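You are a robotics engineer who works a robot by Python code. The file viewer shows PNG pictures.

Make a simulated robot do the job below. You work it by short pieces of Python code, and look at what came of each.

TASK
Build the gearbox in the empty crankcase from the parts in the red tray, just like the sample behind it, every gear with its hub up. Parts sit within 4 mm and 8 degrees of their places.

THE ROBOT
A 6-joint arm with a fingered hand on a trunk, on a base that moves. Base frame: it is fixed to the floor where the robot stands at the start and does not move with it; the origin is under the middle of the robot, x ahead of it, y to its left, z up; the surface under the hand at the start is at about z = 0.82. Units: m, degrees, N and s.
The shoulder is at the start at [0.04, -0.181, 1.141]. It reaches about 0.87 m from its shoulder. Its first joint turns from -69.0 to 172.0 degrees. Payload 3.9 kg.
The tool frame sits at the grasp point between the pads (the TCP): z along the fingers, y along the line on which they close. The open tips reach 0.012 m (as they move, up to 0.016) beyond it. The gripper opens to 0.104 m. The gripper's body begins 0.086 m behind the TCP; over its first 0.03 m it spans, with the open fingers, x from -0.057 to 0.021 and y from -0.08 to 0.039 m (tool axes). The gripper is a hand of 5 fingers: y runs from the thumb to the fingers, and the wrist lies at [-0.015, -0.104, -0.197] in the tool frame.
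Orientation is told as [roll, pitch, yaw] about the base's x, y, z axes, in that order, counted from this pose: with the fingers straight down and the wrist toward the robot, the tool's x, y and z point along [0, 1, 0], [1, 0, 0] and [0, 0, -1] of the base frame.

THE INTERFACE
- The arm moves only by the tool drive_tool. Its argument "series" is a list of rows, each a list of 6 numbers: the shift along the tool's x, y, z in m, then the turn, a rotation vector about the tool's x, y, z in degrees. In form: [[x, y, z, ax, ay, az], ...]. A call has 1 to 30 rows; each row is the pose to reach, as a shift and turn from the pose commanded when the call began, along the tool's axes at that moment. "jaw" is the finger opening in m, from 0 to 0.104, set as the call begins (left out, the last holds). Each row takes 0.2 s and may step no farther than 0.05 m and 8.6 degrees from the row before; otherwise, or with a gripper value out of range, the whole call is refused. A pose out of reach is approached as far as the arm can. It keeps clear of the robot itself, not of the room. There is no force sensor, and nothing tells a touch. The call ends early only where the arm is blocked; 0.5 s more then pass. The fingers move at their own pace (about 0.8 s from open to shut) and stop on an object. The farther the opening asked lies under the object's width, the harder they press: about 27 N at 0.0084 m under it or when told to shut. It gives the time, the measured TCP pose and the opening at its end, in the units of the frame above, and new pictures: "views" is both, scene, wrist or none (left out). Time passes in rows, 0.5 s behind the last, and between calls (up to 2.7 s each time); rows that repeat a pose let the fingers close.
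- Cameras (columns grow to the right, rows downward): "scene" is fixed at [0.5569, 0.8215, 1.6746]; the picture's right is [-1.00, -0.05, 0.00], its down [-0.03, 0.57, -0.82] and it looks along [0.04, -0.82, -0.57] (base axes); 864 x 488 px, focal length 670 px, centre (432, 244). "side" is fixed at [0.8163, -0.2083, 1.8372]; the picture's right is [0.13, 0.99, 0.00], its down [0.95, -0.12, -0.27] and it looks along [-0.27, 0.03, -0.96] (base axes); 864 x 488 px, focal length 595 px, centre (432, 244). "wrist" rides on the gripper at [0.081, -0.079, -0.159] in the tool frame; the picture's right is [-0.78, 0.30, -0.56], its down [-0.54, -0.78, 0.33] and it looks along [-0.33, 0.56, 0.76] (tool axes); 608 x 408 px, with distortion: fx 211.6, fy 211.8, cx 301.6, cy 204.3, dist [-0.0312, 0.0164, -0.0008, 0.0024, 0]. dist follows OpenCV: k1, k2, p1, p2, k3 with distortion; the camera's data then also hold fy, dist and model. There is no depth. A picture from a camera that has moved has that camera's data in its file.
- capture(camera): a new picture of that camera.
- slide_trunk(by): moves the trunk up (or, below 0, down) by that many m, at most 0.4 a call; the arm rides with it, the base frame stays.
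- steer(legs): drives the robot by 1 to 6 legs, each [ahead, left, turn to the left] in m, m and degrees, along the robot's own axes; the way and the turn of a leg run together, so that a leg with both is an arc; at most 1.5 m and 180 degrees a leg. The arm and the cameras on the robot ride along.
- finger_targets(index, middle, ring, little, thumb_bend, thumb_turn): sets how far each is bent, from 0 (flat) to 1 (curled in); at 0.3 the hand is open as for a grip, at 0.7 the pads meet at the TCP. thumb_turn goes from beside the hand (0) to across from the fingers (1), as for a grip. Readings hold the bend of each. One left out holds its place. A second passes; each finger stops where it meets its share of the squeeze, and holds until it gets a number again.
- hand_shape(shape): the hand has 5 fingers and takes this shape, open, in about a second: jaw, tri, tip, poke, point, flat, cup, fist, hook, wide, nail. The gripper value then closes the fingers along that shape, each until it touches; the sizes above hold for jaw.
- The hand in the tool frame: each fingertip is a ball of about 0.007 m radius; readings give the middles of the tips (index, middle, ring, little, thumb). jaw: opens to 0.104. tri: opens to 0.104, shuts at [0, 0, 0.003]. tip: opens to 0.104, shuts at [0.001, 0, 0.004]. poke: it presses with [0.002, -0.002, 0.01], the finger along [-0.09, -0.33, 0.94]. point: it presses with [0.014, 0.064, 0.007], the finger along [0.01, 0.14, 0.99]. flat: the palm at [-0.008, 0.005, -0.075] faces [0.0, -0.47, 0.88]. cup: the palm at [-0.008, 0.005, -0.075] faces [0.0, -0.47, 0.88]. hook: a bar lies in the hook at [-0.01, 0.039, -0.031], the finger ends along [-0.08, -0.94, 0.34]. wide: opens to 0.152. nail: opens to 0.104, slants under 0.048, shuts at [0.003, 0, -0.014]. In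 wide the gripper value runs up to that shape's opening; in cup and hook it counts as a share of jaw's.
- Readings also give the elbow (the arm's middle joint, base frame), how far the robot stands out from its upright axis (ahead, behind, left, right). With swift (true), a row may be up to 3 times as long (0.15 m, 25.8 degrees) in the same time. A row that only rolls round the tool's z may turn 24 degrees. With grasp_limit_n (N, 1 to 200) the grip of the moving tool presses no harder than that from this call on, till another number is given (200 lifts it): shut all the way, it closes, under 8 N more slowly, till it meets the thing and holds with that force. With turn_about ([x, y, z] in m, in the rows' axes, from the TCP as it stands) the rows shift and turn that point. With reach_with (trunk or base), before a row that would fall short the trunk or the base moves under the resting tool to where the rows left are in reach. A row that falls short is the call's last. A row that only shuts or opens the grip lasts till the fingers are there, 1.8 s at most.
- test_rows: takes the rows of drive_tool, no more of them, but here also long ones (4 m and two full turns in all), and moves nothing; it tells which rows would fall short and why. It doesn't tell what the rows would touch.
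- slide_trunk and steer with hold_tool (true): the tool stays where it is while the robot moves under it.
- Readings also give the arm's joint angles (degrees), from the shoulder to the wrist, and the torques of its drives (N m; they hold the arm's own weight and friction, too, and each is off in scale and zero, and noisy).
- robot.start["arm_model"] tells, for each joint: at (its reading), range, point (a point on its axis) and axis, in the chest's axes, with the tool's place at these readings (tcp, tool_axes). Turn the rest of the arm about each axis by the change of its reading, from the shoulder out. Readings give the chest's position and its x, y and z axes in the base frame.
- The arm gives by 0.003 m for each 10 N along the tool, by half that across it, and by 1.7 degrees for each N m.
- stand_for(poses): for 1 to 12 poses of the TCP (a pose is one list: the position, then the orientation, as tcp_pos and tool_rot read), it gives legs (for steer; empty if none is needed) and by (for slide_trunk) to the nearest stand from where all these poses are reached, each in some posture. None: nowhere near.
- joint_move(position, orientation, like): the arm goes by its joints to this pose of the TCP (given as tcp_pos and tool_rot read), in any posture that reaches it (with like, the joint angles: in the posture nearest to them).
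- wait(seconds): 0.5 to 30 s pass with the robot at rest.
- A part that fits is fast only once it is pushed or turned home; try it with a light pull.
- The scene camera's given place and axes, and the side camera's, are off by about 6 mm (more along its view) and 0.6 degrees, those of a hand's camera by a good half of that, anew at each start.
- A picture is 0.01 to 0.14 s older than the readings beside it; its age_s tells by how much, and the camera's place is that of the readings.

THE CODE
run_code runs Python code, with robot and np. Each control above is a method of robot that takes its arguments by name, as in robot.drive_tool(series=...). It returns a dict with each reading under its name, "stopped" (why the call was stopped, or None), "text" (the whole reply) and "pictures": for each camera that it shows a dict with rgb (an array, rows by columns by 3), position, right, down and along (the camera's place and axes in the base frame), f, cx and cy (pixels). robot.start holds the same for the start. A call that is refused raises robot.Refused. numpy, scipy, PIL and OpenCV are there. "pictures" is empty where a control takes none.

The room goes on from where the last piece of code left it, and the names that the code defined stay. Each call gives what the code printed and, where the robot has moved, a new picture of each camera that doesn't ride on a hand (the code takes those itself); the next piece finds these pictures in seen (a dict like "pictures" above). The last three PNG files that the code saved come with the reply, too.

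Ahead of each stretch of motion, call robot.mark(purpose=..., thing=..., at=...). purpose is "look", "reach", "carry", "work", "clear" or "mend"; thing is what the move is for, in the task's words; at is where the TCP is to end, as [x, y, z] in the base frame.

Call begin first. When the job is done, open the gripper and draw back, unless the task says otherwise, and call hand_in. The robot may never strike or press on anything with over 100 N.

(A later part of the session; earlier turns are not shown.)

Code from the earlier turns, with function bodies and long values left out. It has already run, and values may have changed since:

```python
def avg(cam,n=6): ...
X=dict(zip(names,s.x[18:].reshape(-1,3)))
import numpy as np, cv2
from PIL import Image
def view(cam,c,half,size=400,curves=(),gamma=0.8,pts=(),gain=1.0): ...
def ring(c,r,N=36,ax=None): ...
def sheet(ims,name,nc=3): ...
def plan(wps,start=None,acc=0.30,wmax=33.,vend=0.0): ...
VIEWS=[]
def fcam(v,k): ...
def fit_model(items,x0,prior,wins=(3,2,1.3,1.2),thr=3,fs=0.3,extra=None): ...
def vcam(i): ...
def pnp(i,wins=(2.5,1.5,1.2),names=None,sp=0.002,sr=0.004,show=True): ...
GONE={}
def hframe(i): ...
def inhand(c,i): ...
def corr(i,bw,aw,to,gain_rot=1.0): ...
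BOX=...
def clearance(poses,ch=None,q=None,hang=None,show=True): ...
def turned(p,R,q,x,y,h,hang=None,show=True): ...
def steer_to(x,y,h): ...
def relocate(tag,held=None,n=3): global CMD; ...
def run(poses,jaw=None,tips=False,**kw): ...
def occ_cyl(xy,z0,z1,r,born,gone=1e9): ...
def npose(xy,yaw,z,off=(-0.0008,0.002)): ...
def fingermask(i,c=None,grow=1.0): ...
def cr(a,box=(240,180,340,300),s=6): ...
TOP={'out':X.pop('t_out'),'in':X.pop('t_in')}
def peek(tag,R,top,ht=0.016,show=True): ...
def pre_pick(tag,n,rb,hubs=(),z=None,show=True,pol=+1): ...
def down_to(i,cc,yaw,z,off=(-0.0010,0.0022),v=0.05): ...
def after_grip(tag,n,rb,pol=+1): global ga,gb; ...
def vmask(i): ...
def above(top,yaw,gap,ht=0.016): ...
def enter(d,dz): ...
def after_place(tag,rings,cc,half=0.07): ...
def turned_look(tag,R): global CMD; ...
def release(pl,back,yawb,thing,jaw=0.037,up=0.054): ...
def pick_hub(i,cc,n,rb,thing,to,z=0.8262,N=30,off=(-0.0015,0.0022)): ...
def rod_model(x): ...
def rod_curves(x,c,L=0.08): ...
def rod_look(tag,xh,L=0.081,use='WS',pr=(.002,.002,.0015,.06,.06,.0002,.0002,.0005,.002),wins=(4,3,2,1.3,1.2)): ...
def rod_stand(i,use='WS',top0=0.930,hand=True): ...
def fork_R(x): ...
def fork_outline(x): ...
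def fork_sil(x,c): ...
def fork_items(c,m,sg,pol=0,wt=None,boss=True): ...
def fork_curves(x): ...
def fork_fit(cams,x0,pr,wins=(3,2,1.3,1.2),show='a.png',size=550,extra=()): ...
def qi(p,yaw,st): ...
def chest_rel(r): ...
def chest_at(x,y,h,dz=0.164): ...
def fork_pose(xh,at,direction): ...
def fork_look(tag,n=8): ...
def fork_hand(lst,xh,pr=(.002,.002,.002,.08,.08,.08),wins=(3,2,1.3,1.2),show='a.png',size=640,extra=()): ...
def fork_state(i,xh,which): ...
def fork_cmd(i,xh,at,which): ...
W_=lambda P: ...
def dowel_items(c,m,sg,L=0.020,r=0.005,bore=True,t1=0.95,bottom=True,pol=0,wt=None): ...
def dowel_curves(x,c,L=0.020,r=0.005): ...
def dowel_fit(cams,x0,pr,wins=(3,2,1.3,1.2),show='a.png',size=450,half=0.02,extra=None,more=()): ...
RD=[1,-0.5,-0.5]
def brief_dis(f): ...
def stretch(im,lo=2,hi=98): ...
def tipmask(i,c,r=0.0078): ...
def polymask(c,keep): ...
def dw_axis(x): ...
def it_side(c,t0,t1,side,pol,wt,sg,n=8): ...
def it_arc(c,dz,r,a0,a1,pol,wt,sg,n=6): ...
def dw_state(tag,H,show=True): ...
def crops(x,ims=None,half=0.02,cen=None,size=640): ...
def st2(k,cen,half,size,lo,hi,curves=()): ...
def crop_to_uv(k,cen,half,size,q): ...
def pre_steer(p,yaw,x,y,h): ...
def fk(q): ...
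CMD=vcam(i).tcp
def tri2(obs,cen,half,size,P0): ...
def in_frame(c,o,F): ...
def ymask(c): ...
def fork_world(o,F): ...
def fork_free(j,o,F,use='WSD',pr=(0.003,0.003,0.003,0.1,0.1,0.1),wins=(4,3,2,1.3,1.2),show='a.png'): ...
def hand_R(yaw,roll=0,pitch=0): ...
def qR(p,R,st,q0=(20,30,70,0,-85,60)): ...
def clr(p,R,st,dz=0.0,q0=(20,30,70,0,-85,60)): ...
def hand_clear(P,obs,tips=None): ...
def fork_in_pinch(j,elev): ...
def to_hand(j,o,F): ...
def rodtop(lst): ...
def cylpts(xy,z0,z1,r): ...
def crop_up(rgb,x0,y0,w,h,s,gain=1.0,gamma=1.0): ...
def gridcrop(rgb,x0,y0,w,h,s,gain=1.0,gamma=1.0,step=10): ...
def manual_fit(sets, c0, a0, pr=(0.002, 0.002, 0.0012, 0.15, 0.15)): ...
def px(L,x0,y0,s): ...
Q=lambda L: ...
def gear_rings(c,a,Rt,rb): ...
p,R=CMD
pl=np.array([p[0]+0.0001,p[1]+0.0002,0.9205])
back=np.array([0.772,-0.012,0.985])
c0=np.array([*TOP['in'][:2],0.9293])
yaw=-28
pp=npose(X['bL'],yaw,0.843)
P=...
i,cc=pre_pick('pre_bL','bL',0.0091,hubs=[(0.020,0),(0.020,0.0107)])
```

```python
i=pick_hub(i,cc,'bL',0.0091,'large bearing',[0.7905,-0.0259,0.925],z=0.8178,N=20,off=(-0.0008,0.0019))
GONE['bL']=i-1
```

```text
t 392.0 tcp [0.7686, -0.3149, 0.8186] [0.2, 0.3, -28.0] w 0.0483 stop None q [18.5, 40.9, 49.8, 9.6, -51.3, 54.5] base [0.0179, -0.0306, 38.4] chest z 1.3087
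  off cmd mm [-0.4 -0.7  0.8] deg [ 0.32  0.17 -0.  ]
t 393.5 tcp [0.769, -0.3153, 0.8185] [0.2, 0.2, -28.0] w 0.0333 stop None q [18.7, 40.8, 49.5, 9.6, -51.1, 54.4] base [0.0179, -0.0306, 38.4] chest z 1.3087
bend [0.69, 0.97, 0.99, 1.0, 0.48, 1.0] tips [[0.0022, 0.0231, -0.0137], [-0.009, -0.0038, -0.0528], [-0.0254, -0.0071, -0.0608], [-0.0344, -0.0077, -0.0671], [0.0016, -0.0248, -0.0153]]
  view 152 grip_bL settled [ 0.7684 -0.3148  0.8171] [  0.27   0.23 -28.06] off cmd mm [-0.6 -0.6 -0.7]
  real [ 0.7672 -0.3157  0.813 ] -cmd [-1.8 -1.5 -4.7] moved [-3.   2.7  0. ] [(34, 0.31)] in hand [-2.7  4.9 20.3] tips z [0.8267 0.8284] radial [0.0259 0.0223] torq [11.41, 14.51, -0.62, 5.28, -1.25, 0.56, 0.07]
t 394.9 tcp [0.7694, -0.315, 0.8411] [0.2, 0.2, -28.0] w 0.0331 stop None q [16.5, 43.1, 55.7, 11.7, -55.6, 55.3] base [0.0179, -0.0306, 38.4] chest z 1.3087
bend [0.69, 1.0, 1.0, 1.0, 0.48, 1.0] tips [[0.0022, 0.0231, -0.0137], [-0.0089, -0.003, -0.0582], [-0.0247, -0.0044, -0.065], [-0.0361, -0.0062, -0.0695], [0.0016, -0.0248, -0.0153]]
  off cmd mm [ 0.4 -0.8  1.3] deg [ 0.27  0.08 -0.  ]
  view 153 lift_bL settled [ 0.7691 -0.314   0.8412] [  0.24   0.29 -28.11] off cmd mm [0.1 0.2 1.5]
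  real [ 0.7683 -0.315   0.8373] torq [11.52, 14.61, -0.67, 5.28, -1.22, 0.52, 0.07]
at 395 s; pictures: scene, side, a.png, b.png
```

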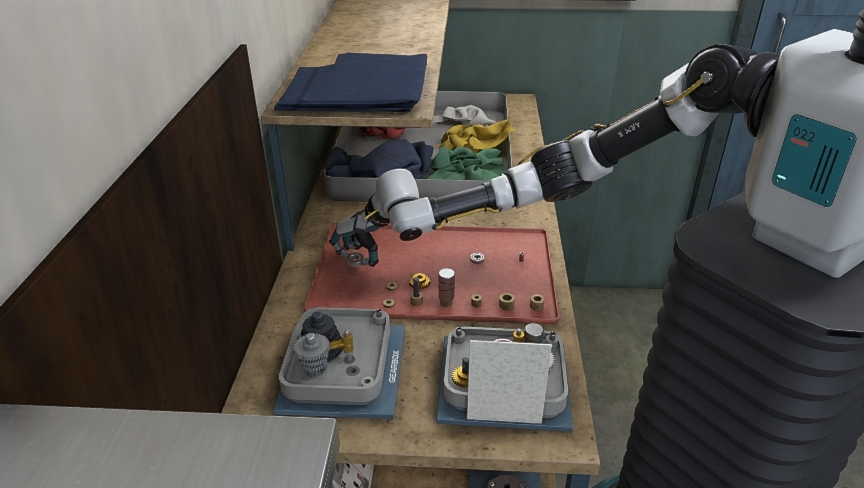

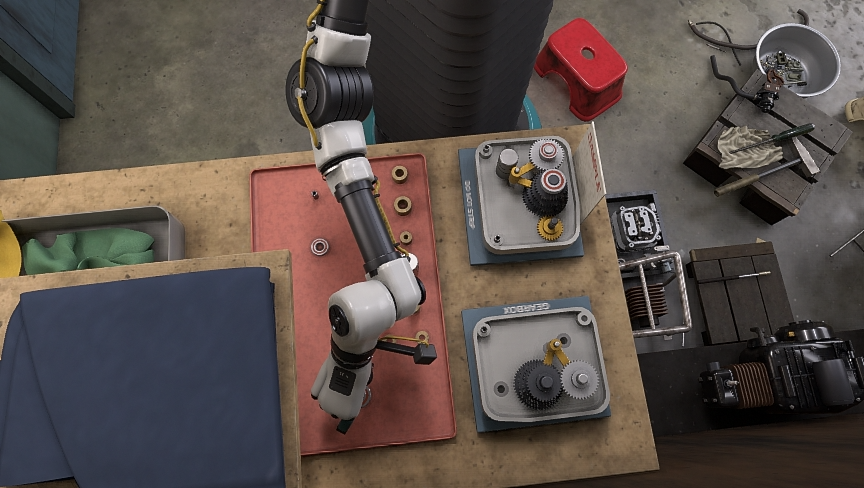

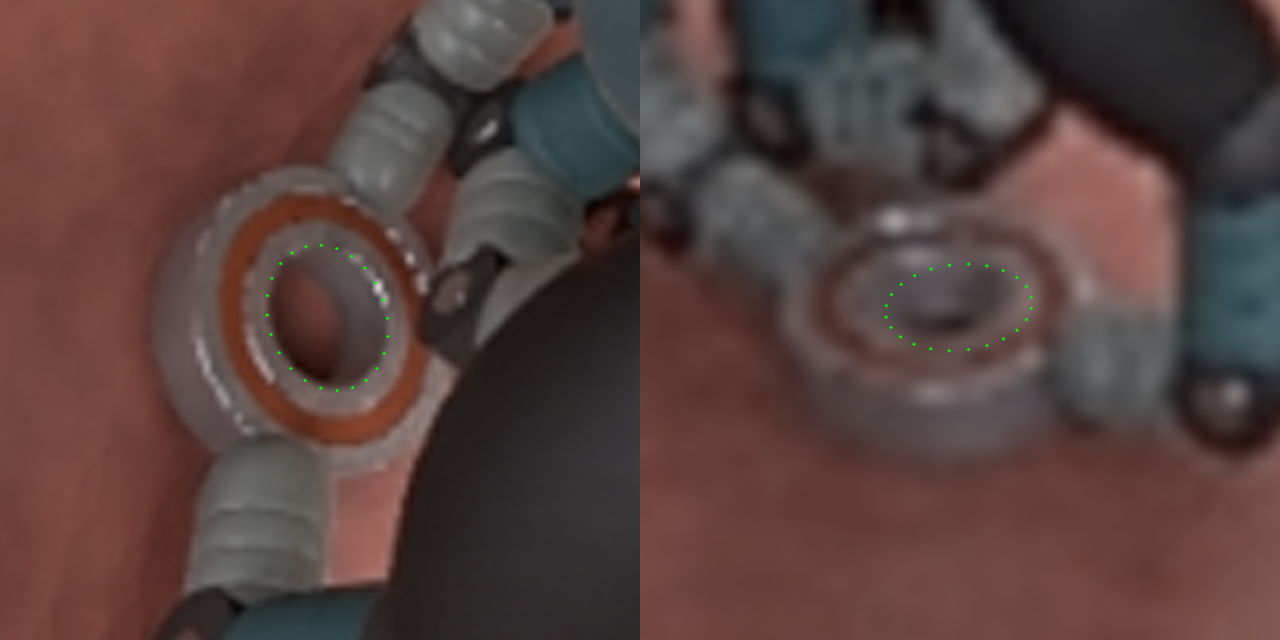

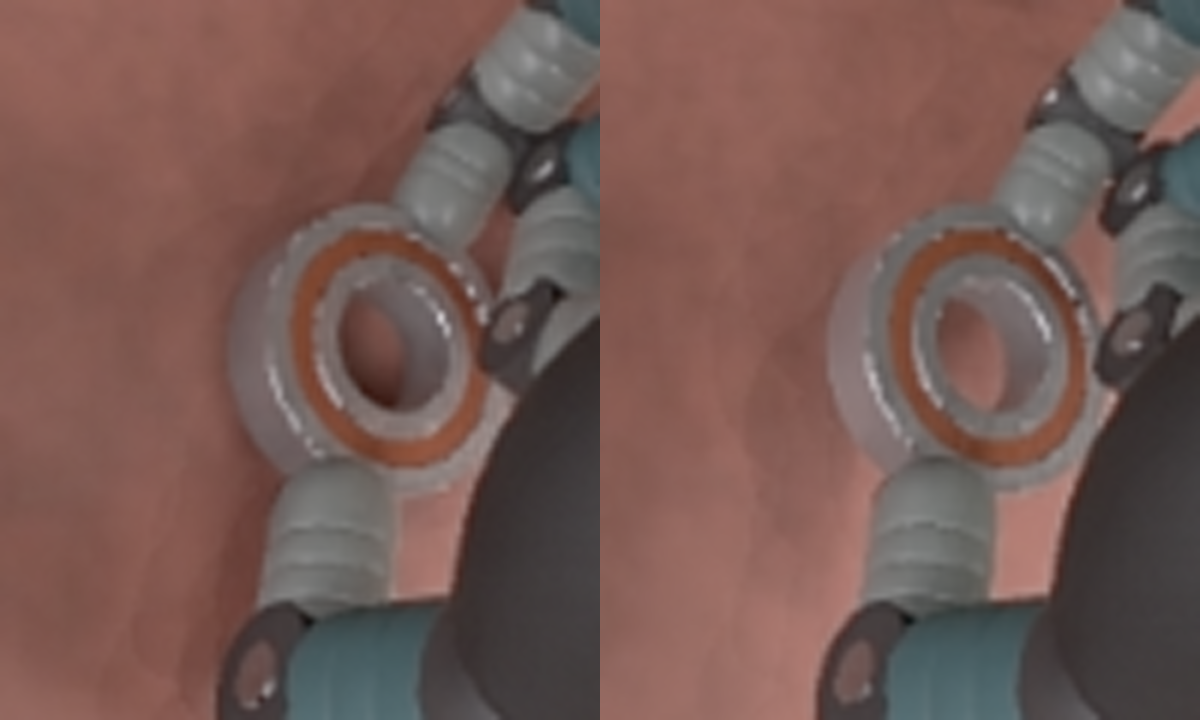

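```python
def bpose(x):
    a=np.array([x[3],x[4],1.]); return np.array(x[:3]),a/np.linalg.norm(a)
def bring(x,r,d,n=44):
    c,a=bpose(x); e1=np.cross([0,1.,0],a); e1/=np.linalg.norm(e1); e2=np.cross(a,e1)
    t=np.linspace(0,2*np.pi,n,endpoint=False); O=np.cos(t)[:,None]*e1+np.sin(t)[:,None]*e2; T=-np.sin(t)[:,None]*e1+np.cos(t)[:,None]*e2
    return c-d*a+r*O,T,O
def bsil(x,cam,r,d,far,n=60,lim=0.25):
    # part of a ring that is a silhouette: far side (far=True) or near side, fixed angles relative to the viewing direction
    c,a=bpose(x); w=c-np.asarray(cam.pos if hasattr(cam,'pos') else cam.p); w=w-(w@a)*a; w/=np.linalg.norm(w); e2=np.cross(a,w)
    t=np.linspace(-1,1,n)*(np.pi/2-lim)+(0 if far else np.pi); O=np.cos(t)[:,None]*w+np.sin(t)[:,None]*e2; T=-np.sin(t)[:,None]*w+np.cos(t)[:,None]*e2
    return c-d*a+r*O,T,O
c151=vcam(151); print([k for k in dir(c151) if not k.startswith('_')]); print(RD)
OR=np.array([1,-0.2,-0.8])
it=[(c151,None,lambda x,cam: bring(x,x[5],0),+1,OR,0.3),(c151,None,lambda x,cam: bring(x,x[6],0),-1,OR,0.3)]
x,sd,st,E=fit_model(it,[*cc,0,0,0.0125,0.0165],[0.002,0.002,1e-5,1e-4,1e-4,0.003,0.003],wins=(2.5,1.5,1.2),thr=2)
print(x,st)
sheet([view(c151,cc-[0,0,0.003],0.028,640,[ring(x[:3],x[5],30),ring(x[:3],x[6],30),ring(x[:3],0.02,40),ring(x[:3]-[0,0,0.0107],0.02,40),ring(x[:3],0.0091,40),ring(x[:3]-[0,0,0.0107],0.0091,40)],gain=1.3)],'a.png',1)
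```

```text
['R', 'copy', 'cx', 'cy', 'dist', 'f', 'fy', 'img', 'onz', 'pos', 'proj', 'ray', 'tcp']
[1, -0.5, -0.5]
[ 0.7703 -0.3128  0.8334 -0.      0.      0.0128  0.0162] [(44, 0.15), (44, 0.13)]
at 395 s; pictures: a.png
```

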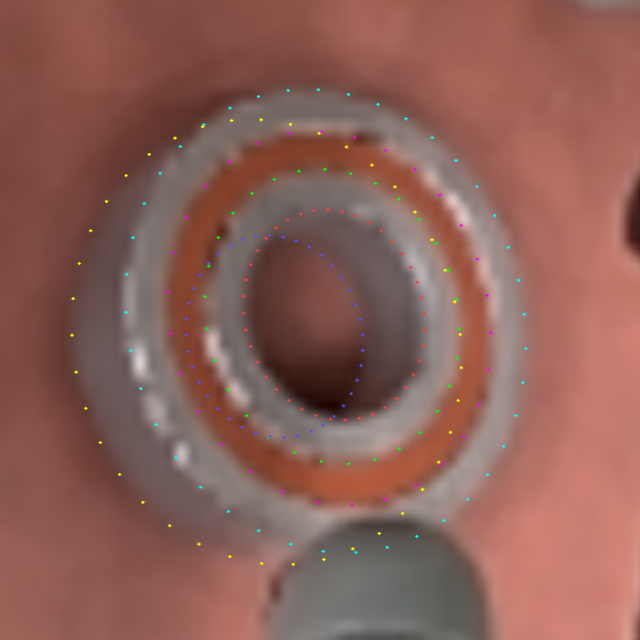

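```python
def bear_items(cam,m,D,what='sob',wt_bg=RD,pol_bg=+1):
    it=[]
    if 's' in what:
        it+=[(cam,m,lambda x,c: bring(x,D['ri'],0),+1,OR,0.3),(cam,m,lambda x,c: bring(x,D['ro'],0),-1,OR,0.3)]
    if 'o' in what:
        it+=[(cam,m,lambda x,c: bsil(x,c,D['Rb'],D['h'],False,30),pol_bg,wt_bg,0.4),(cam,m,lambda x,c: bsil(x,c,D['Rt'],0,True,30),pol_bg,wt_bg,0.4)]
    if 'b' in what:
        it+=[(cam,m,lambda x,c: bsil(x,c,D['rb'],D['h'],True,12,0.75),-pol_bg,wt_bg,0.4)]
    return it
xb=x.copy()
m151=fingermask(151)
it=[(c151,m151,lambda x,c: bsil(xb,c,x[0],0.0107,False,30),+1,RD,0.4),(c151,m151,lambda x,c: bsil(xb,c,x[1],0,True,30),+1,RD,0.4),(c151,m151,lambda x,c: bsil(xb,c,x[2],0.0107,True,12,0.75),-1,RD,0.4)]
x2,sd,st,E=fit_model(it,[0.02,0.02,0.009],[0.002]*3,wins=(2.5,1.5,1.2),thr=1.5); print(x2,st)
DL=dict(ri=xb[5],ro=xb[6],Rb=x2[0],Rt=x2[1],rb=x2[2],h=0.0107)
def fit_bear(i,D,c0,a0,what='sob',whatS='',pr=(0.003,0.003,0.002,0.15,0.15),wins=(3,2,1.5,1.2),pol_bg=+1,wt_bg=RD,polS=0):
    cw=vcam(i); m=fingermask(i,cw,0.9); cw=inhand(cw,i); it=bear_items(cw,m,D,what,wt_bg,pol_bg); nW=len(it)
    cs=fcam(VIEWS[i],'S'); ms=fingermask(i,cs,0.9); cs=inhand(cs,i)
    if whatS: it+=bear_items(cs,ms,D,whatS,None if polS==0 else RD,polS)
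    x,sd,st,E=fit_model(it,[*c0,a0[0]/a0[2],a0[1]/a0[2]],pr,wins=wins,thr=1.5); c,a=bpose(x)
    print('  in hand mm',np.round(c*1000,2),'tilt',np.round(np.degrees(x[3:5]),2),'sd',np.round(sd[:3]*1000,2),np.round(np.degrees(sd[3:5]),2),st)
    rg=[ring(c,D['Rt'],40,a),ring(c-D['h']*a,D['Rb'],40,a),ring(c,D['rb'],24,a),ring(c-D['h']*a,D['rb'],24,a)]
    sheet([view(cw,c-0.004*a,0.032,640,rg,gain=1.3,pts=np.vstack(E[:nW])),view(cs,c-0.004*a,0.032,640,rg,gain=1.3,pts=np.vstack(E[nW:]) if whatS else ())],'a.png',2)
    return c,a
o=fit_bear(153,DL,np.array([-0.0008,0.002,0.0158]),np.array([0,0,1.]))
```

```text
[0.0198 0.0202 0.0092] [(26, 0.21), (24, 0.19), (11, 0.26)]
  in hand mm [ 0.33  2.35 14.79] tilt [-0.64  0.83] sd [0.29 0.23 0.53] [0.5  0.45] [(33, 0.18), (24, 0.15), (20, 0.29), (7, 0.27), (12, 0.25)]
at 395 s; pictures: a.png
```

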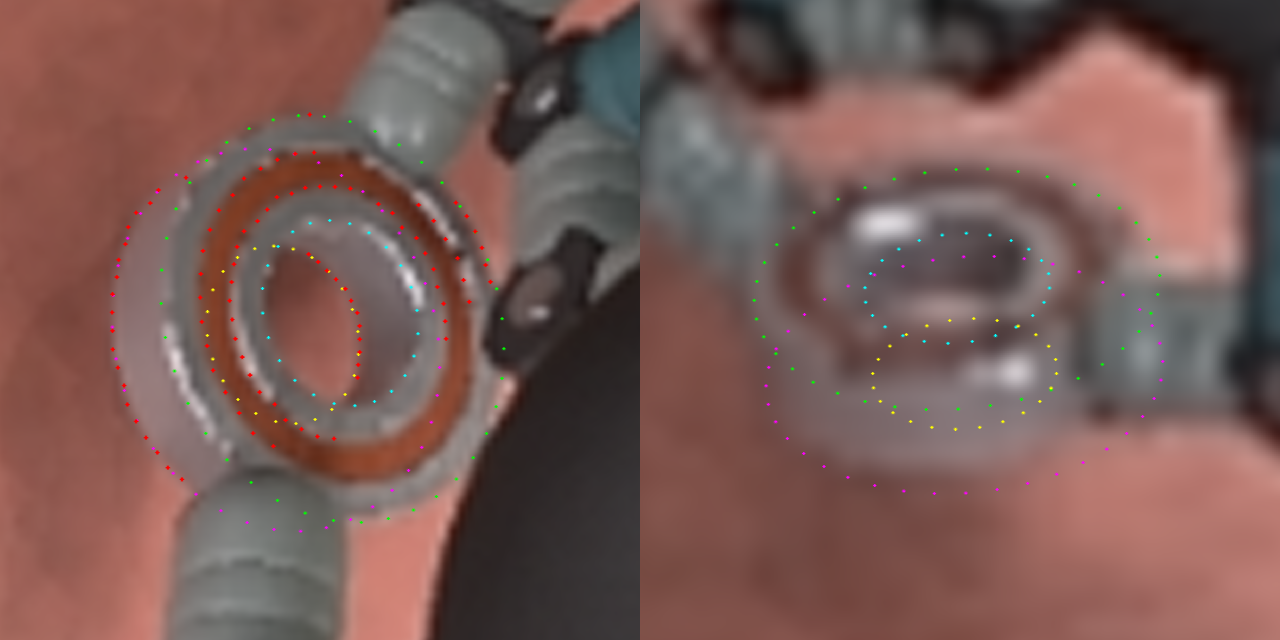

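```python
gb,ga=o
pa,Ra=above(TOP['out'],0,0.008,ht=0.0107); print(pa)
p0=CMD[0]
P=plan([(np.array([p0[0]+0.004,p0[1]+0.06,0.91]),-24,0.17,0.045),(np.array([0.782,-0.13,0.962]),-10,0.17,0.04),(np.array([pa[0]-0.001,pa[1]-0.025,0.964]),Ra,0.12,0.012),(pa,Ra,0.05)],acc=0.25)
clearance(P)
for p,R in P: print(np.round(p,3),end=' ')
```

```text
[ 0.79   -0.028   0.9456]
rows 15 err 0.0 qmin [ 17.  21.  55.  -0. -75.  29.] qmax [ 41.  43.  72.  11. -55.  55.] qend [ 41.  21.  60.  -0. -69.  29.] near {'table': (0.035, 0, 3)}
[ 0.769 -0.31   0.845] [ 0.77  -0.3    0.857] [ 0.771 -0.283  0.876] [ 0.773 -0.26   0.899] [ 0.775 -0.233  0.917] [ 0.777 -0.203  0.931] [ 0.779 -0.173  0.944] [ 0.781 -0.143  0.955] [ 0.783 -0.116  0.961] [ 0.785 -0.092  0.963] [ 0.788 -0.068  0.964] [ 0.789 -0.05   0.961] [ 0.789 -0.041  0.955] [ 0.79  -0.033  0.949] [ 0.79  -0.028  0.946]
at 395 s; pictures: none, as the robot has not moved
```

```python
run(P,tips=True)
i=peek('over_bL',0.02,TOP['out'],ht=0.0107,show=False); VIEWS[i]['S']=avg('scene',8)
pnp(i)
A,B=VIEWS[i-1]['W'],VIEWS[i]['W']
Image.fromarray(np.clip(np.hstack([cr(A),cr(B)]),0,255).astype(np.uint8)).save('b.png')
o=fit_bear(i,DL,gb,ga,what='s',whatS='',pr=(0.002,0.002,0.0007,0.05,0.05))
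```

```text
t 398.3 tcp [0.7911, -0.028, 0.9466] [0.7, 0.6, 0.0] w 0.0329 stop None q [40.4, 21.2, 61.3, -0.4, -70.1, 29.5] base [0.0179, -0.0306, 38.4] chest z 1.3093
bend [0.69, 1.0, 1.0, 1.0, 0.48, 1.0] tips [[0.0022, 0.0231, -0.0137], [-0.0089, -0.003, -0.0582], [-0.0247, -0.0044, -0.065], [-0.0361, -0.0062, -0.0695], [0.0016, -0.0248, -0.0153]]
  off cmd mm [1.1 0.  1. ] deg [-0.13 -0.04 -0.  ]
  view 154 over_bL settled [ 0.7918 -0.0275  0.9448] [ 0.67  0.8  -0.07] off cmd mm [ 1.8  0.5 -0.8]
  real [ 0.7913 -0.0273  0.9452] -cmd mm [ 1.3  0.7 -0.4] bottom-top mm [1.27 0.72 7.6 ] axis [0.1 0.2] torq [18.74, 6.51, -0.55, 7.63, -1.21, 0.7, 0.07]
  pnp 154 mm [-0.58  0.18  0.44] deg [-0.01 -0.06 -0.03] sd [0.32 0.14 0.41] {'h_drum': (32, 0.09), 'h_dB': (32, 0.13), 'ringA': (32, 0.1), 'ringB': (32, 0.1)}
  in hand mm [ 0.23  2.58 14.96] tilt [-0.71 -0.02] sd [0.33 0.27 0.58] [0.62 0.59] [(33, 0.15), (24, 0.16)]
at 398 s; pictures: scene, side, b.png, a.png
```

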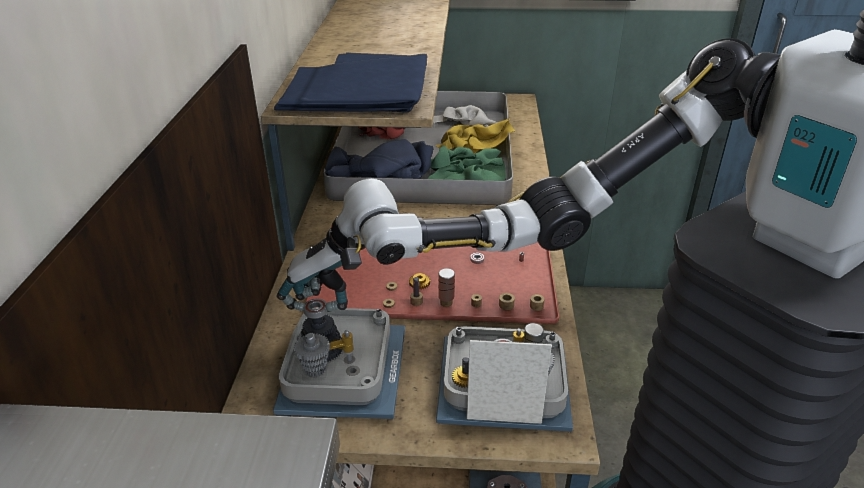

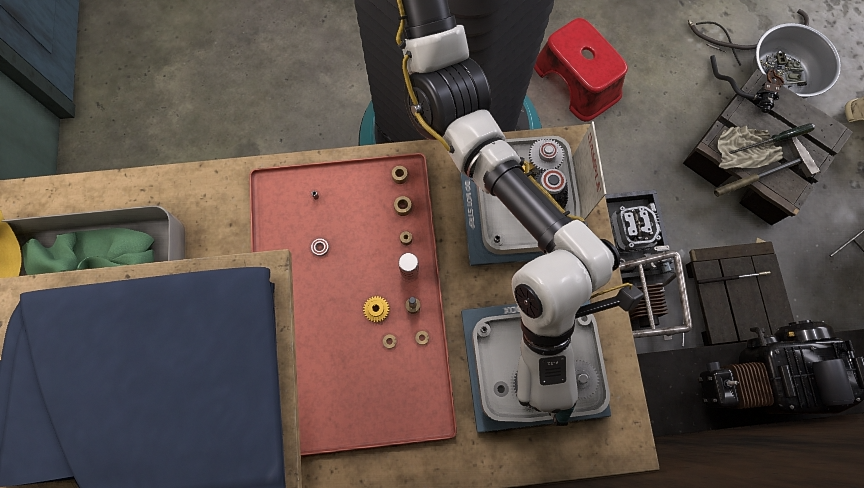

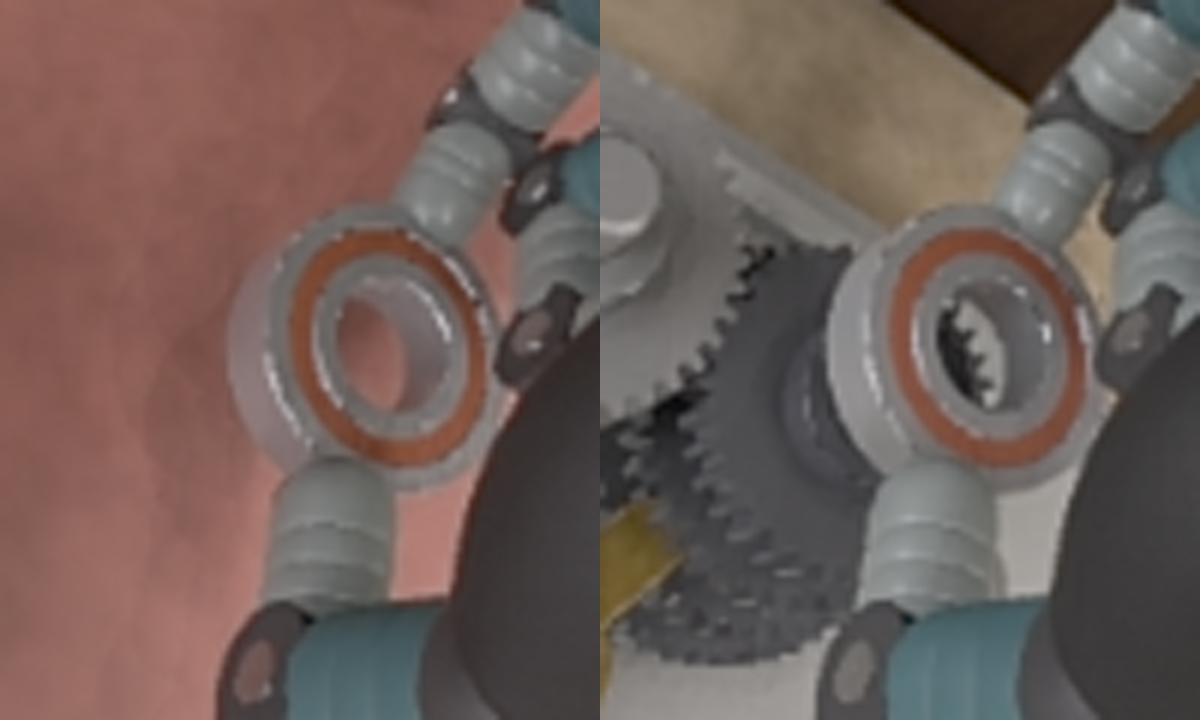

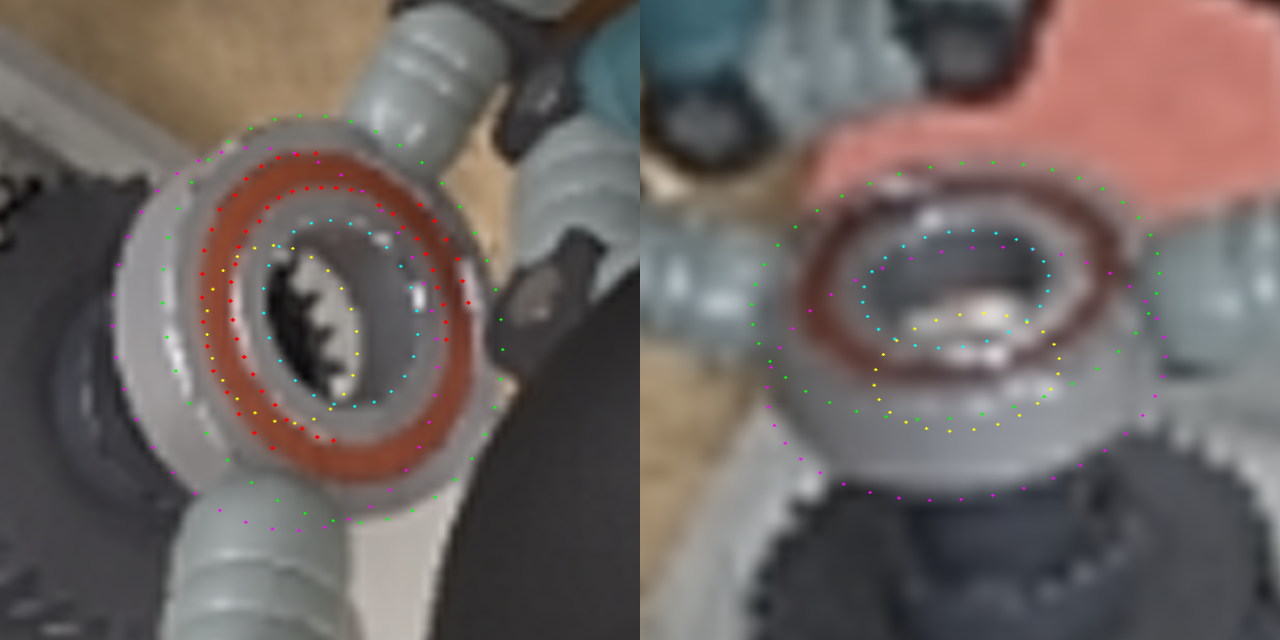

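```python
def seal_centre(cam,m,c0,D,z):
    it=[(cam,m,lambda x,c: bring([x[0],x[1],z,0,0],D['ri']+x[2],0),+1,OR,0.3),(cam,m,lambda x,c: bring([x[0],x[1],z,0,0],D['ro']+x[3],0),-1,OR,0.3)]
    x,sd,st,E=fit_model(it,[c0[0],c0[1],0,0],[0.003,0.003,0.0007,0.0007],wins=(1.5,1.2,1.0),thr=1.5); return x,st
for j in (150,151):
    cs=fcam(VIEWS[j],'S'); x_,st=seal_centre(cs,None,xb[:3],DL,0.8334); print(j,np.round((x_[:2]-xb[:2])*1000,2),np.round(x_[2:]*1000,2),st)
pt,RH=hframe(i); cwld=pt+RH@o[0]; print(cwld)
cs=fcam(VIEWS[i],'S'); x_,st=seal_centre(cs,None,cwld+[0,-0.0015,0],DL,cwld[2]); print(np.round((x_[:2]-cwld[:2])*1000,2),np.round(x_[2:]*1000,2),st)
# the wrist view of the seated gears as a check of the hand's pose
cw=vcam(i)
rg=[ring(TOP['in'],0.0075,24),ring([*TOP['in'][:2],0.9293],0.013,30),ring([*TOP['out'][:2],0.9293],0.013,30),ring([*TOP['out'][:2],0.9213],0.013,30),ring(TOP['rod'],0.004,16),ring(TOP['out'],0.009,24)]
sheet([view(cw,np.array([0.785,0.0,0.93]),0.06,800,rg,gain=1.4),view(cs,np.array([0.785,0.0,0.93]),0.06,800,rg,gain=1.3)],'a.png',2)
```

```text
150 [-0.37  0.07] [-2.    0.19] [(35, 0.24), (20, 0.21)]
151 [-0.23 -0.08] [-1.7   0.52] [(44, 0.22), (31, 0.28)]
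[ 0.7917 -0.0249  0.9602]
[-0.24 -1.09] [-0.98  0.48] [(42, 0.16), (31, 0.22)]
at 398 s; pictures: a.png
```

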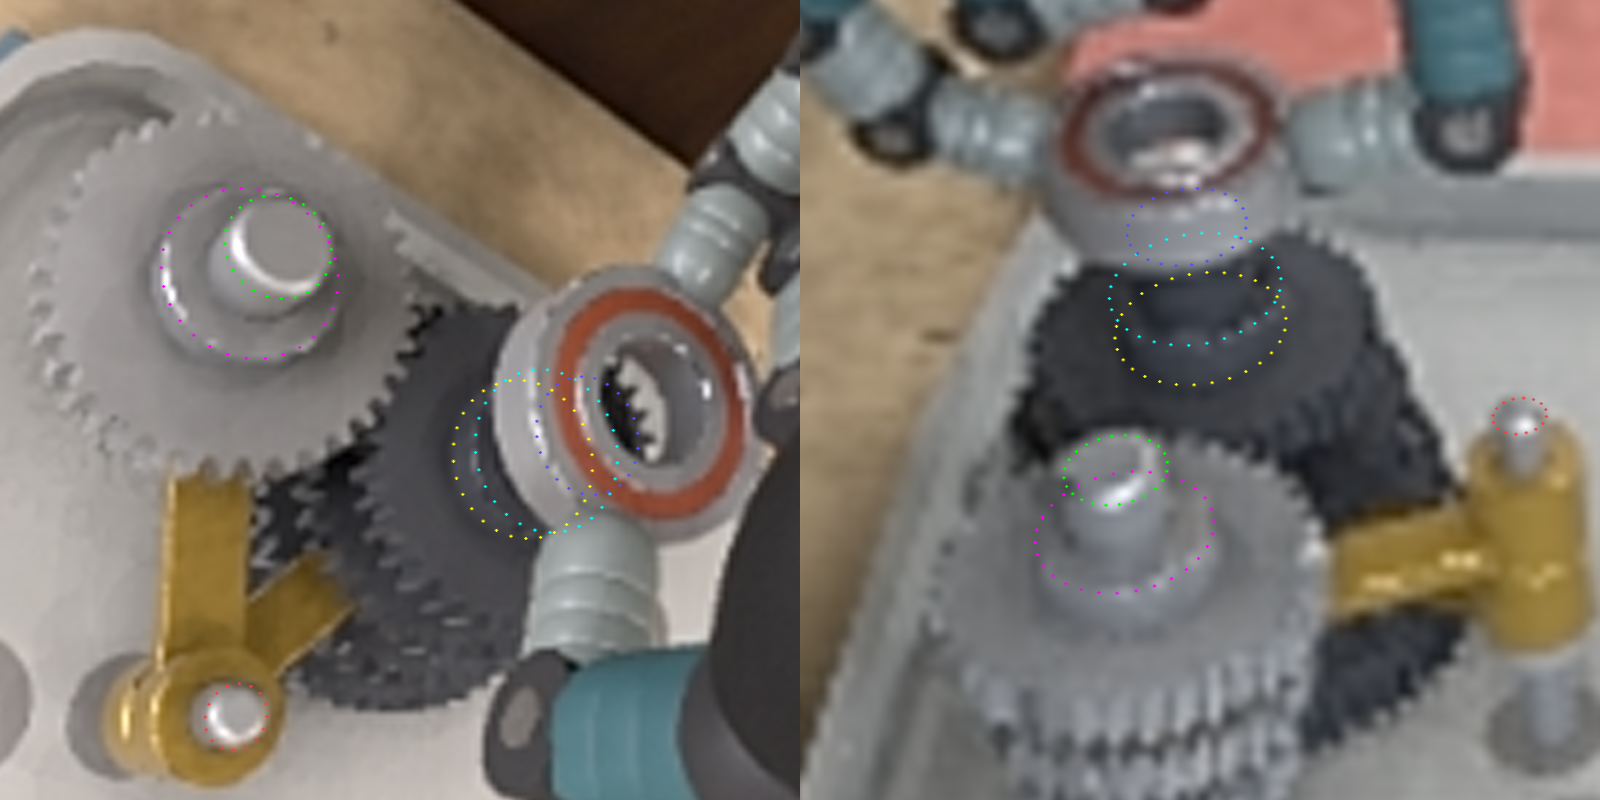

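```python
gb=np.array([0.0001,0.00268,0.0153]); ga=np.array([np.radians(-0.68),np.radians(0.4),1]); ga/=np.linalg.norm(ga)
pt,RH=hframe(i); pc,Rc=corr(i,pt+RH@(gb-0.0107*ga),RH@ga,TOP['out']+[0,0,0.0025],0.9)
print(pc-CMD[0])
run(plan([(pc+[0,0,0.002],Rc,0.03,0.002),(pc,Rc,0.02)]))
i=peek('near_bL',0.02,TOP['out'],ht=0.0107)
```

```text
[-0.0011 -0.0011 -0.0056]
t 398.9 tcp [0.7892, -0.0294, 0.9414] [0.8, 0.6, 0.0] w 0.0329 stop None q [39.5, 21.3, 61.6, -0.2, -69.6, 29.7] base [0.0179, -0.0306, 38.4] chest z 1.3092
  off cmd mm [ 0.2 -0.2  1.4] deg [ 0.2   0.01 -0.  ]
  view 155 near_bL settled [ 0.7897 -0.0281  0.9392] [ 0.69  0.71 -0.1 ] off cmd mm [ 0.8  1.1 -0.7]
  real [ 0.7894 -0.0292  0.9396] -cmd mm [ 0.4 -0.  -0.4] bottom-top mm [-0.85 -0.76  2.48] axis [-0.  -0.2] torq [18.87, 6.9, -0.6, 7.41, -1.17, 0.84, 0.09]
at 399 s; pictures: scene, side, b.png
```

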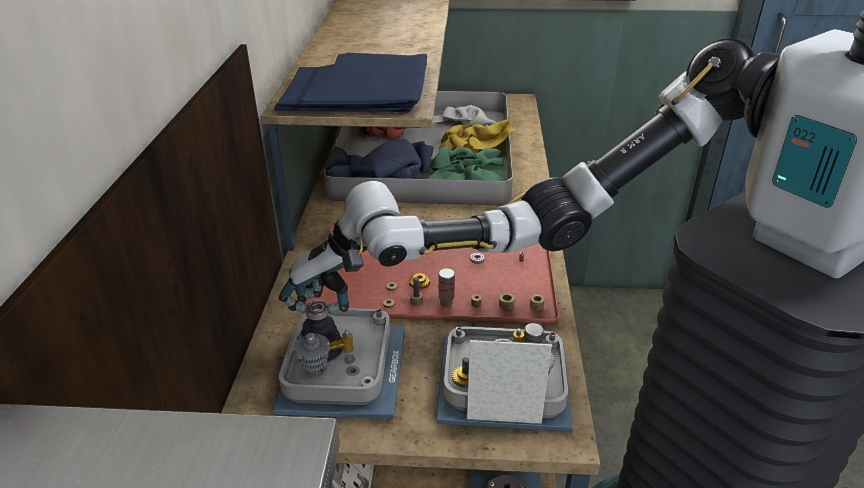

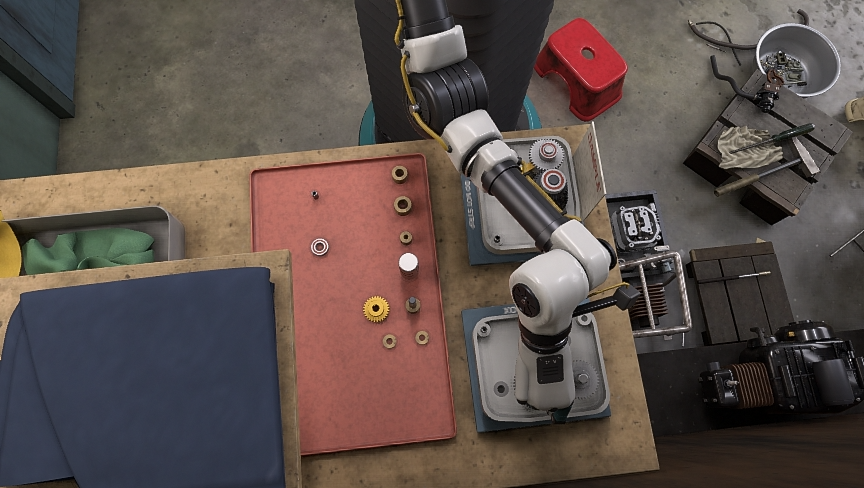

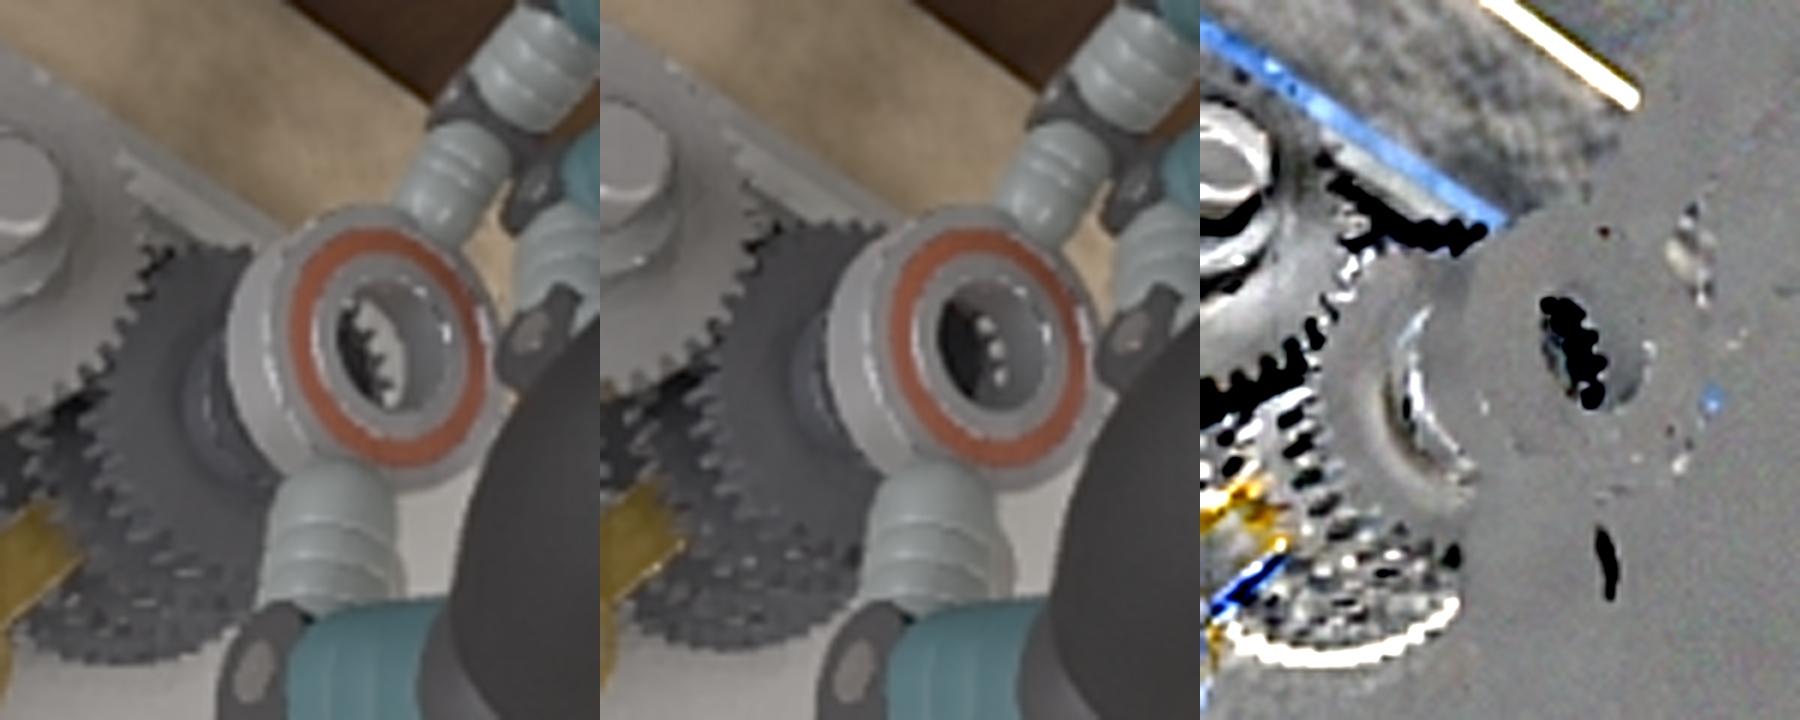

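```python
enter((0.0006,0.0005),0.008)
i=peek('enter_bL',0.02,TOP['out'],ht=0.0107)
```

```text
t 399.8 tcp [0.7896, -0.0279, 0.9342] [0.8, 0.7, -0.1] w 0.0329 stop None q [39.7, 20.9, 60.1, -0.7, -68.4, 29.9] base [0.0179, -0.0306, 38.4] chest z 1.3093
  off cmd mm [0.  0.8 2.2] deg [ 0.2   0.11 -0.1 ]
  view 156 enter_bL settled [ 0.7903 -0.0279  0.9347] [ 0.72  0.78 -0.14] off cmd mm [0.8 0.8 2.7]
  real [ 0.79   -0.0275  0.9326] -cmd mm [0.4 1.1 0.6] bottom-top mm [-0.25  0.93 -4.48] axis [ 0.  -0.2] torq [19.37, 5.38, -0.63, 7.43, -1.11, 0.85, 0.1]
at 400 s; pictures: scene, side, b.png
```

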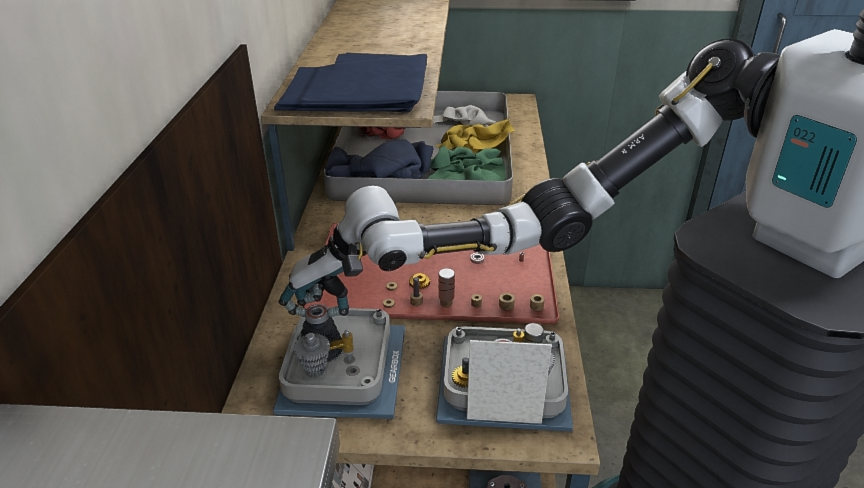

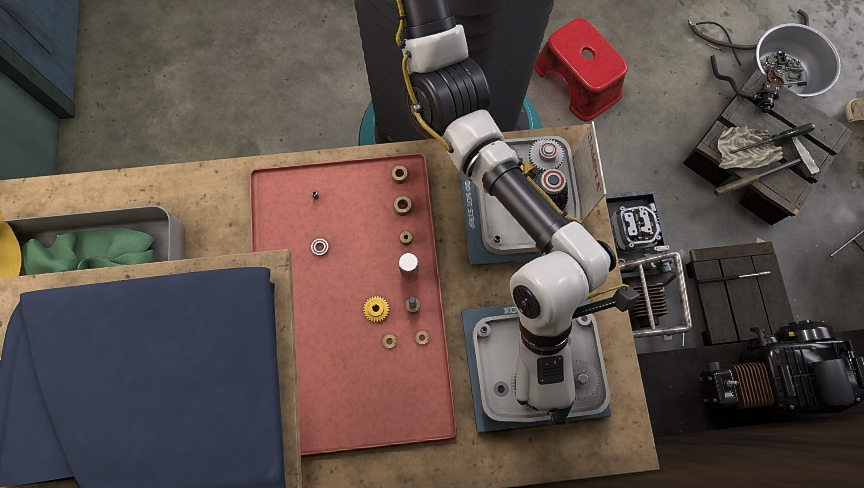

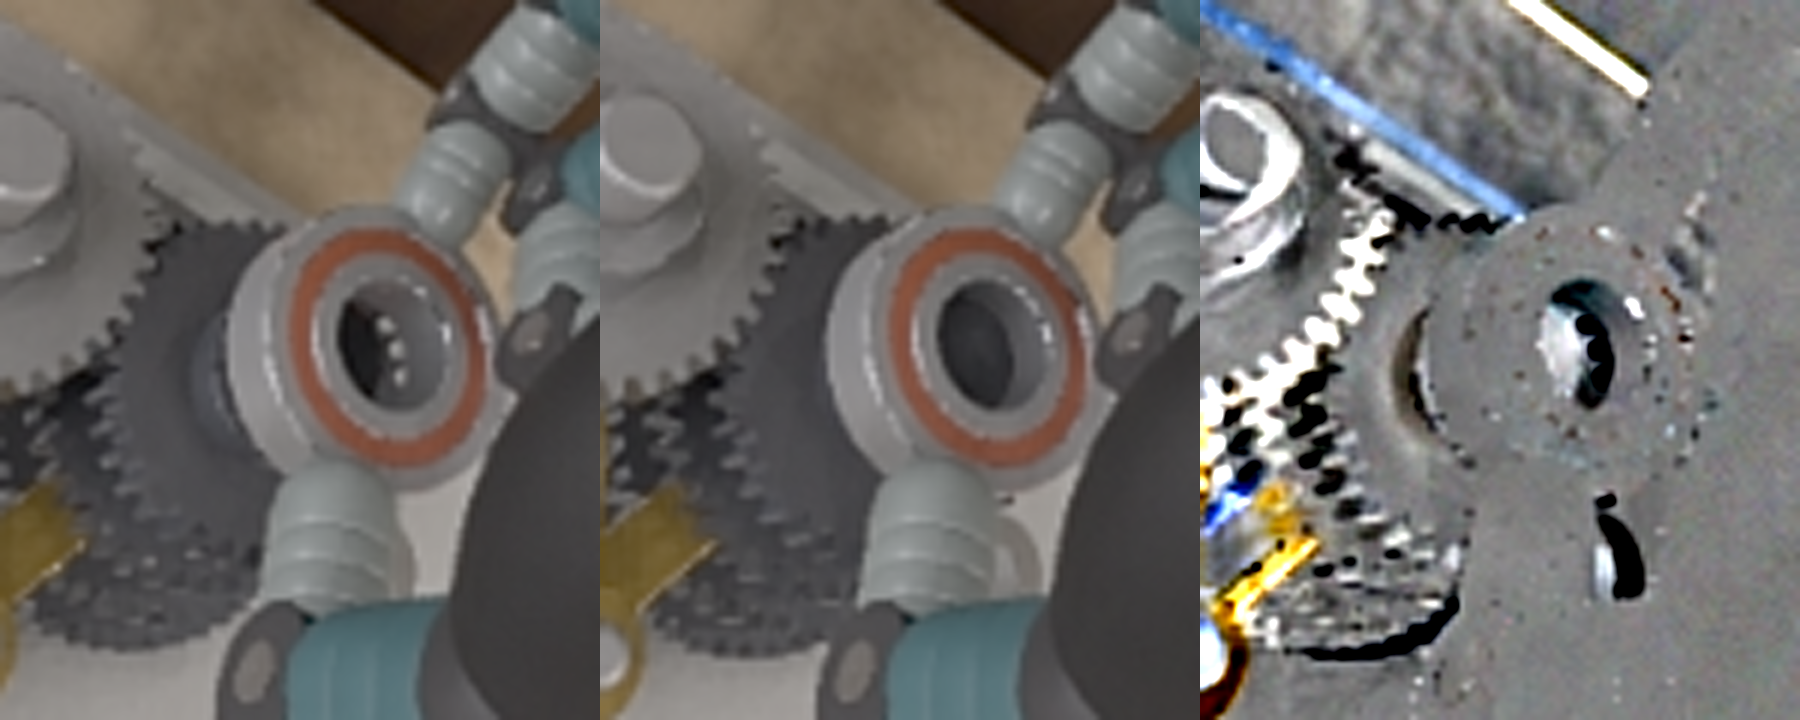

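```python
brief_dis(qi); brief_dis(clr); brief_dis(pre_steer); brief_dis(steer_to); brief_dis(relocate); brief_dis(turned_look); brief_dis(turned)
```

```text
## qi (p, yaw, st)
qs + NULL np .array p C1 yaw, st C3 =>q, q; pop_jump_if_not_none None return_value np .round q C1 .astype int C1 .tolist C0 return_value
## clr (p, R, st, dz=0.0, q0=(20, 30, 70, 0, -85, 60))
chest_from + NULL st None 3 binary_slice call_function_ex =>ch, ch; 0 [] 0 0 dz blist:3 + ch 1 [] btuple:2 =>ch; ik + NULL np .array p C1 R, ch q0 80 C5 unpack_sequence =>q, e; =>_; e 0.001 compare_opbool(>) pop_jump_if_false return_const spheres + NULL np .array p C1 R, q ch C4 =>S; bmap:0 =>out; BOX .items C0 get_iter for_iter unpack_sequence =>n; unpack_sequence =>lo, hi; n 'table' compare_opbool(==) pop_jump_if_false jump_backward np .linalg .norm np .maximum 0 np .maximum np .array lo C1 S None None bslice:2 None 3 bslice:2 btuple:2 [] - S None None bslice:2 None 3 bslice:2 btuple:2 [] np .array hi C1 - C2 C2 1 ('axis',) C2 S None None bslice:2 3 btuple:2 [] - =>d; d .min C0 0.05 compare_opbool(<) pop_jump_if_true jump_backward round + NULL float + NULL d .min C0 C1 3 C2 int + NULL d .argmin C0 C1 btuple:2 out, n =>; jump_backward end_for ; np .round q C1 .astype int C1 .tolist C0 out btuple:2 return_value
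## pre_steer (p, yaw, x, y, h)
R_ 'robot x, y, heading' [] unpack_sequence =>bx, by; =>bh; Rot .from_euler 'z' bh, h - True ('degrees',) C3 .as_matrix C0 =>Rz; np .r_ bx, by 0 btuple:3 [] Rz np .array p C1 x, y 0 blist:3 - @ + yaw, bh + h - btuple:2 return_value
## steer_to (x, y, h)
keep + NULL robot .steer leg + NULL x, y h C3 blist:1 ('legs',) C1 C1 =>r; resync + NULL C0 ; r return_value
## relocate (tag, held=None, n=3)
shot + NULL tag, n False C3 =>v; len + NULL VIEWS C1 1 - =>i; held pop_jump_if_none held i C1 v 'held' =>; pnp + NULL i False ('show',) C2 ; vcam + NULL i C1 .tcp =>CMD; print + NULL '  located' np .round CMD 0 [] 4 C2 np .round rpy_of + NULL CMD 1 [] C1 2 C2 C3 ; i return_value
## turned_look (tag, R)
shot + NULL tag 8 C2 =>v; len + NULL VIEWS C1 1 - =>i; held_disc + NULL i gb R 0.004 + C3 v 'held' =>; pnp + NULL i (4, 2.5, 1.5, 1.2) ('wins',) C2 ; vcam + NULL i C1 .tcp =>CMD; print + NULL R_ 'fingertips' [] C1 ; avg + NULL 'scene' 8 C2 v 'S' =>; VIEWS i 1 - [] 'W' [] v 'W' [] =>B, A; Image .fromarray np .clip np .hstack cr + NULL A C1 cr + NULL B C1 blist:2 C1 0 255 C3 .astype np .uint8 C1 C1 .save 'b.png' C1 ; i return_value
## turned (p, R, q, x, y, h, hang=None, show=True)
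make_cell make_cell make_cell make_cell R_ 'robot x, y, heading' [] unpack_sequence =>bx; =>by; =>bh; chest_of + NULL R_ C1 =>c0; bmap:0 =>best; np .linspace 0 1 7 C3 get_iter extended_arg for_iter =>t; Rot .from_euler 'z' h, bh - t * True ('degrees',) C3 .as_matrix C0 =>Rz; np .array bx x bx - t * + by y by - t * + 0 blist:3 C1 =>o; Rz bx by o btuple:4 <code object <lambda> at 0x7f75744a8120, file "<st make_function set_function_attribute =>f; f c0 0 [] C1 Rz c0 1 [] @ btuple:2 =>ch, f; p C1 Rz R @ =>RR, pp; spheres + NULL pp, RR q, ch C4 =>S; hang to_bool pop_jump_if_false np .vstack S np .r_ pp, RR 0 0 hang 0 [] blist:3 @ + hang 1 [] btuple:2 [] blist:2 C1 =>S; BOX .items C0 get_iter extended_arg for_iter unpack_sequence =>n; unpack_sequence =>lo; =>hi; np .linalg .norm np .maximum 0 np .maximum np .array lo C1 S None None bslice:2 None 3 bslice:2 btuple:2 [] - S None None bslice:2 None 3 bslice:2 btuple:2 [] np .array hi C1 - C2 C2 1 ('axis',) C2 S None None bslice:2 3 btuple:2 [] - =>d; d .min C0 best .get n (9,) C2 0 [] compare_opbool(<) pop_jump_if_true jump_backward round + NULL float + NULL d .min C0 C1 3 C2 round + NULL float + NULL t C1 2 C2 int + NULL d .argmin C0 C1 btuple:3 best n =>; extended_arg jump_backward end_for ; extended_arg jump_backward end_for ; show to_bool pop_jump_if_false print + NULL 'turn ->' np .round pp 3 C2 np .round rpy_of + NULL RR C1 1 C2 'near' best .items C0 get_iter k v swap bmap:0 swap get_iter for_iter unpack_sequence =>k; =>v; v 0 [] 0.04 compare_opbool(<) pop_jump_if_true jump_backward k v map_add jump_backward end_for ; swap =>v; =>k; C5 ; pp RR ch btuple:3 return_value swap ; swap =>v; =>k; reraise
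at 400 s; pictures: none, as the robot has not moved
```

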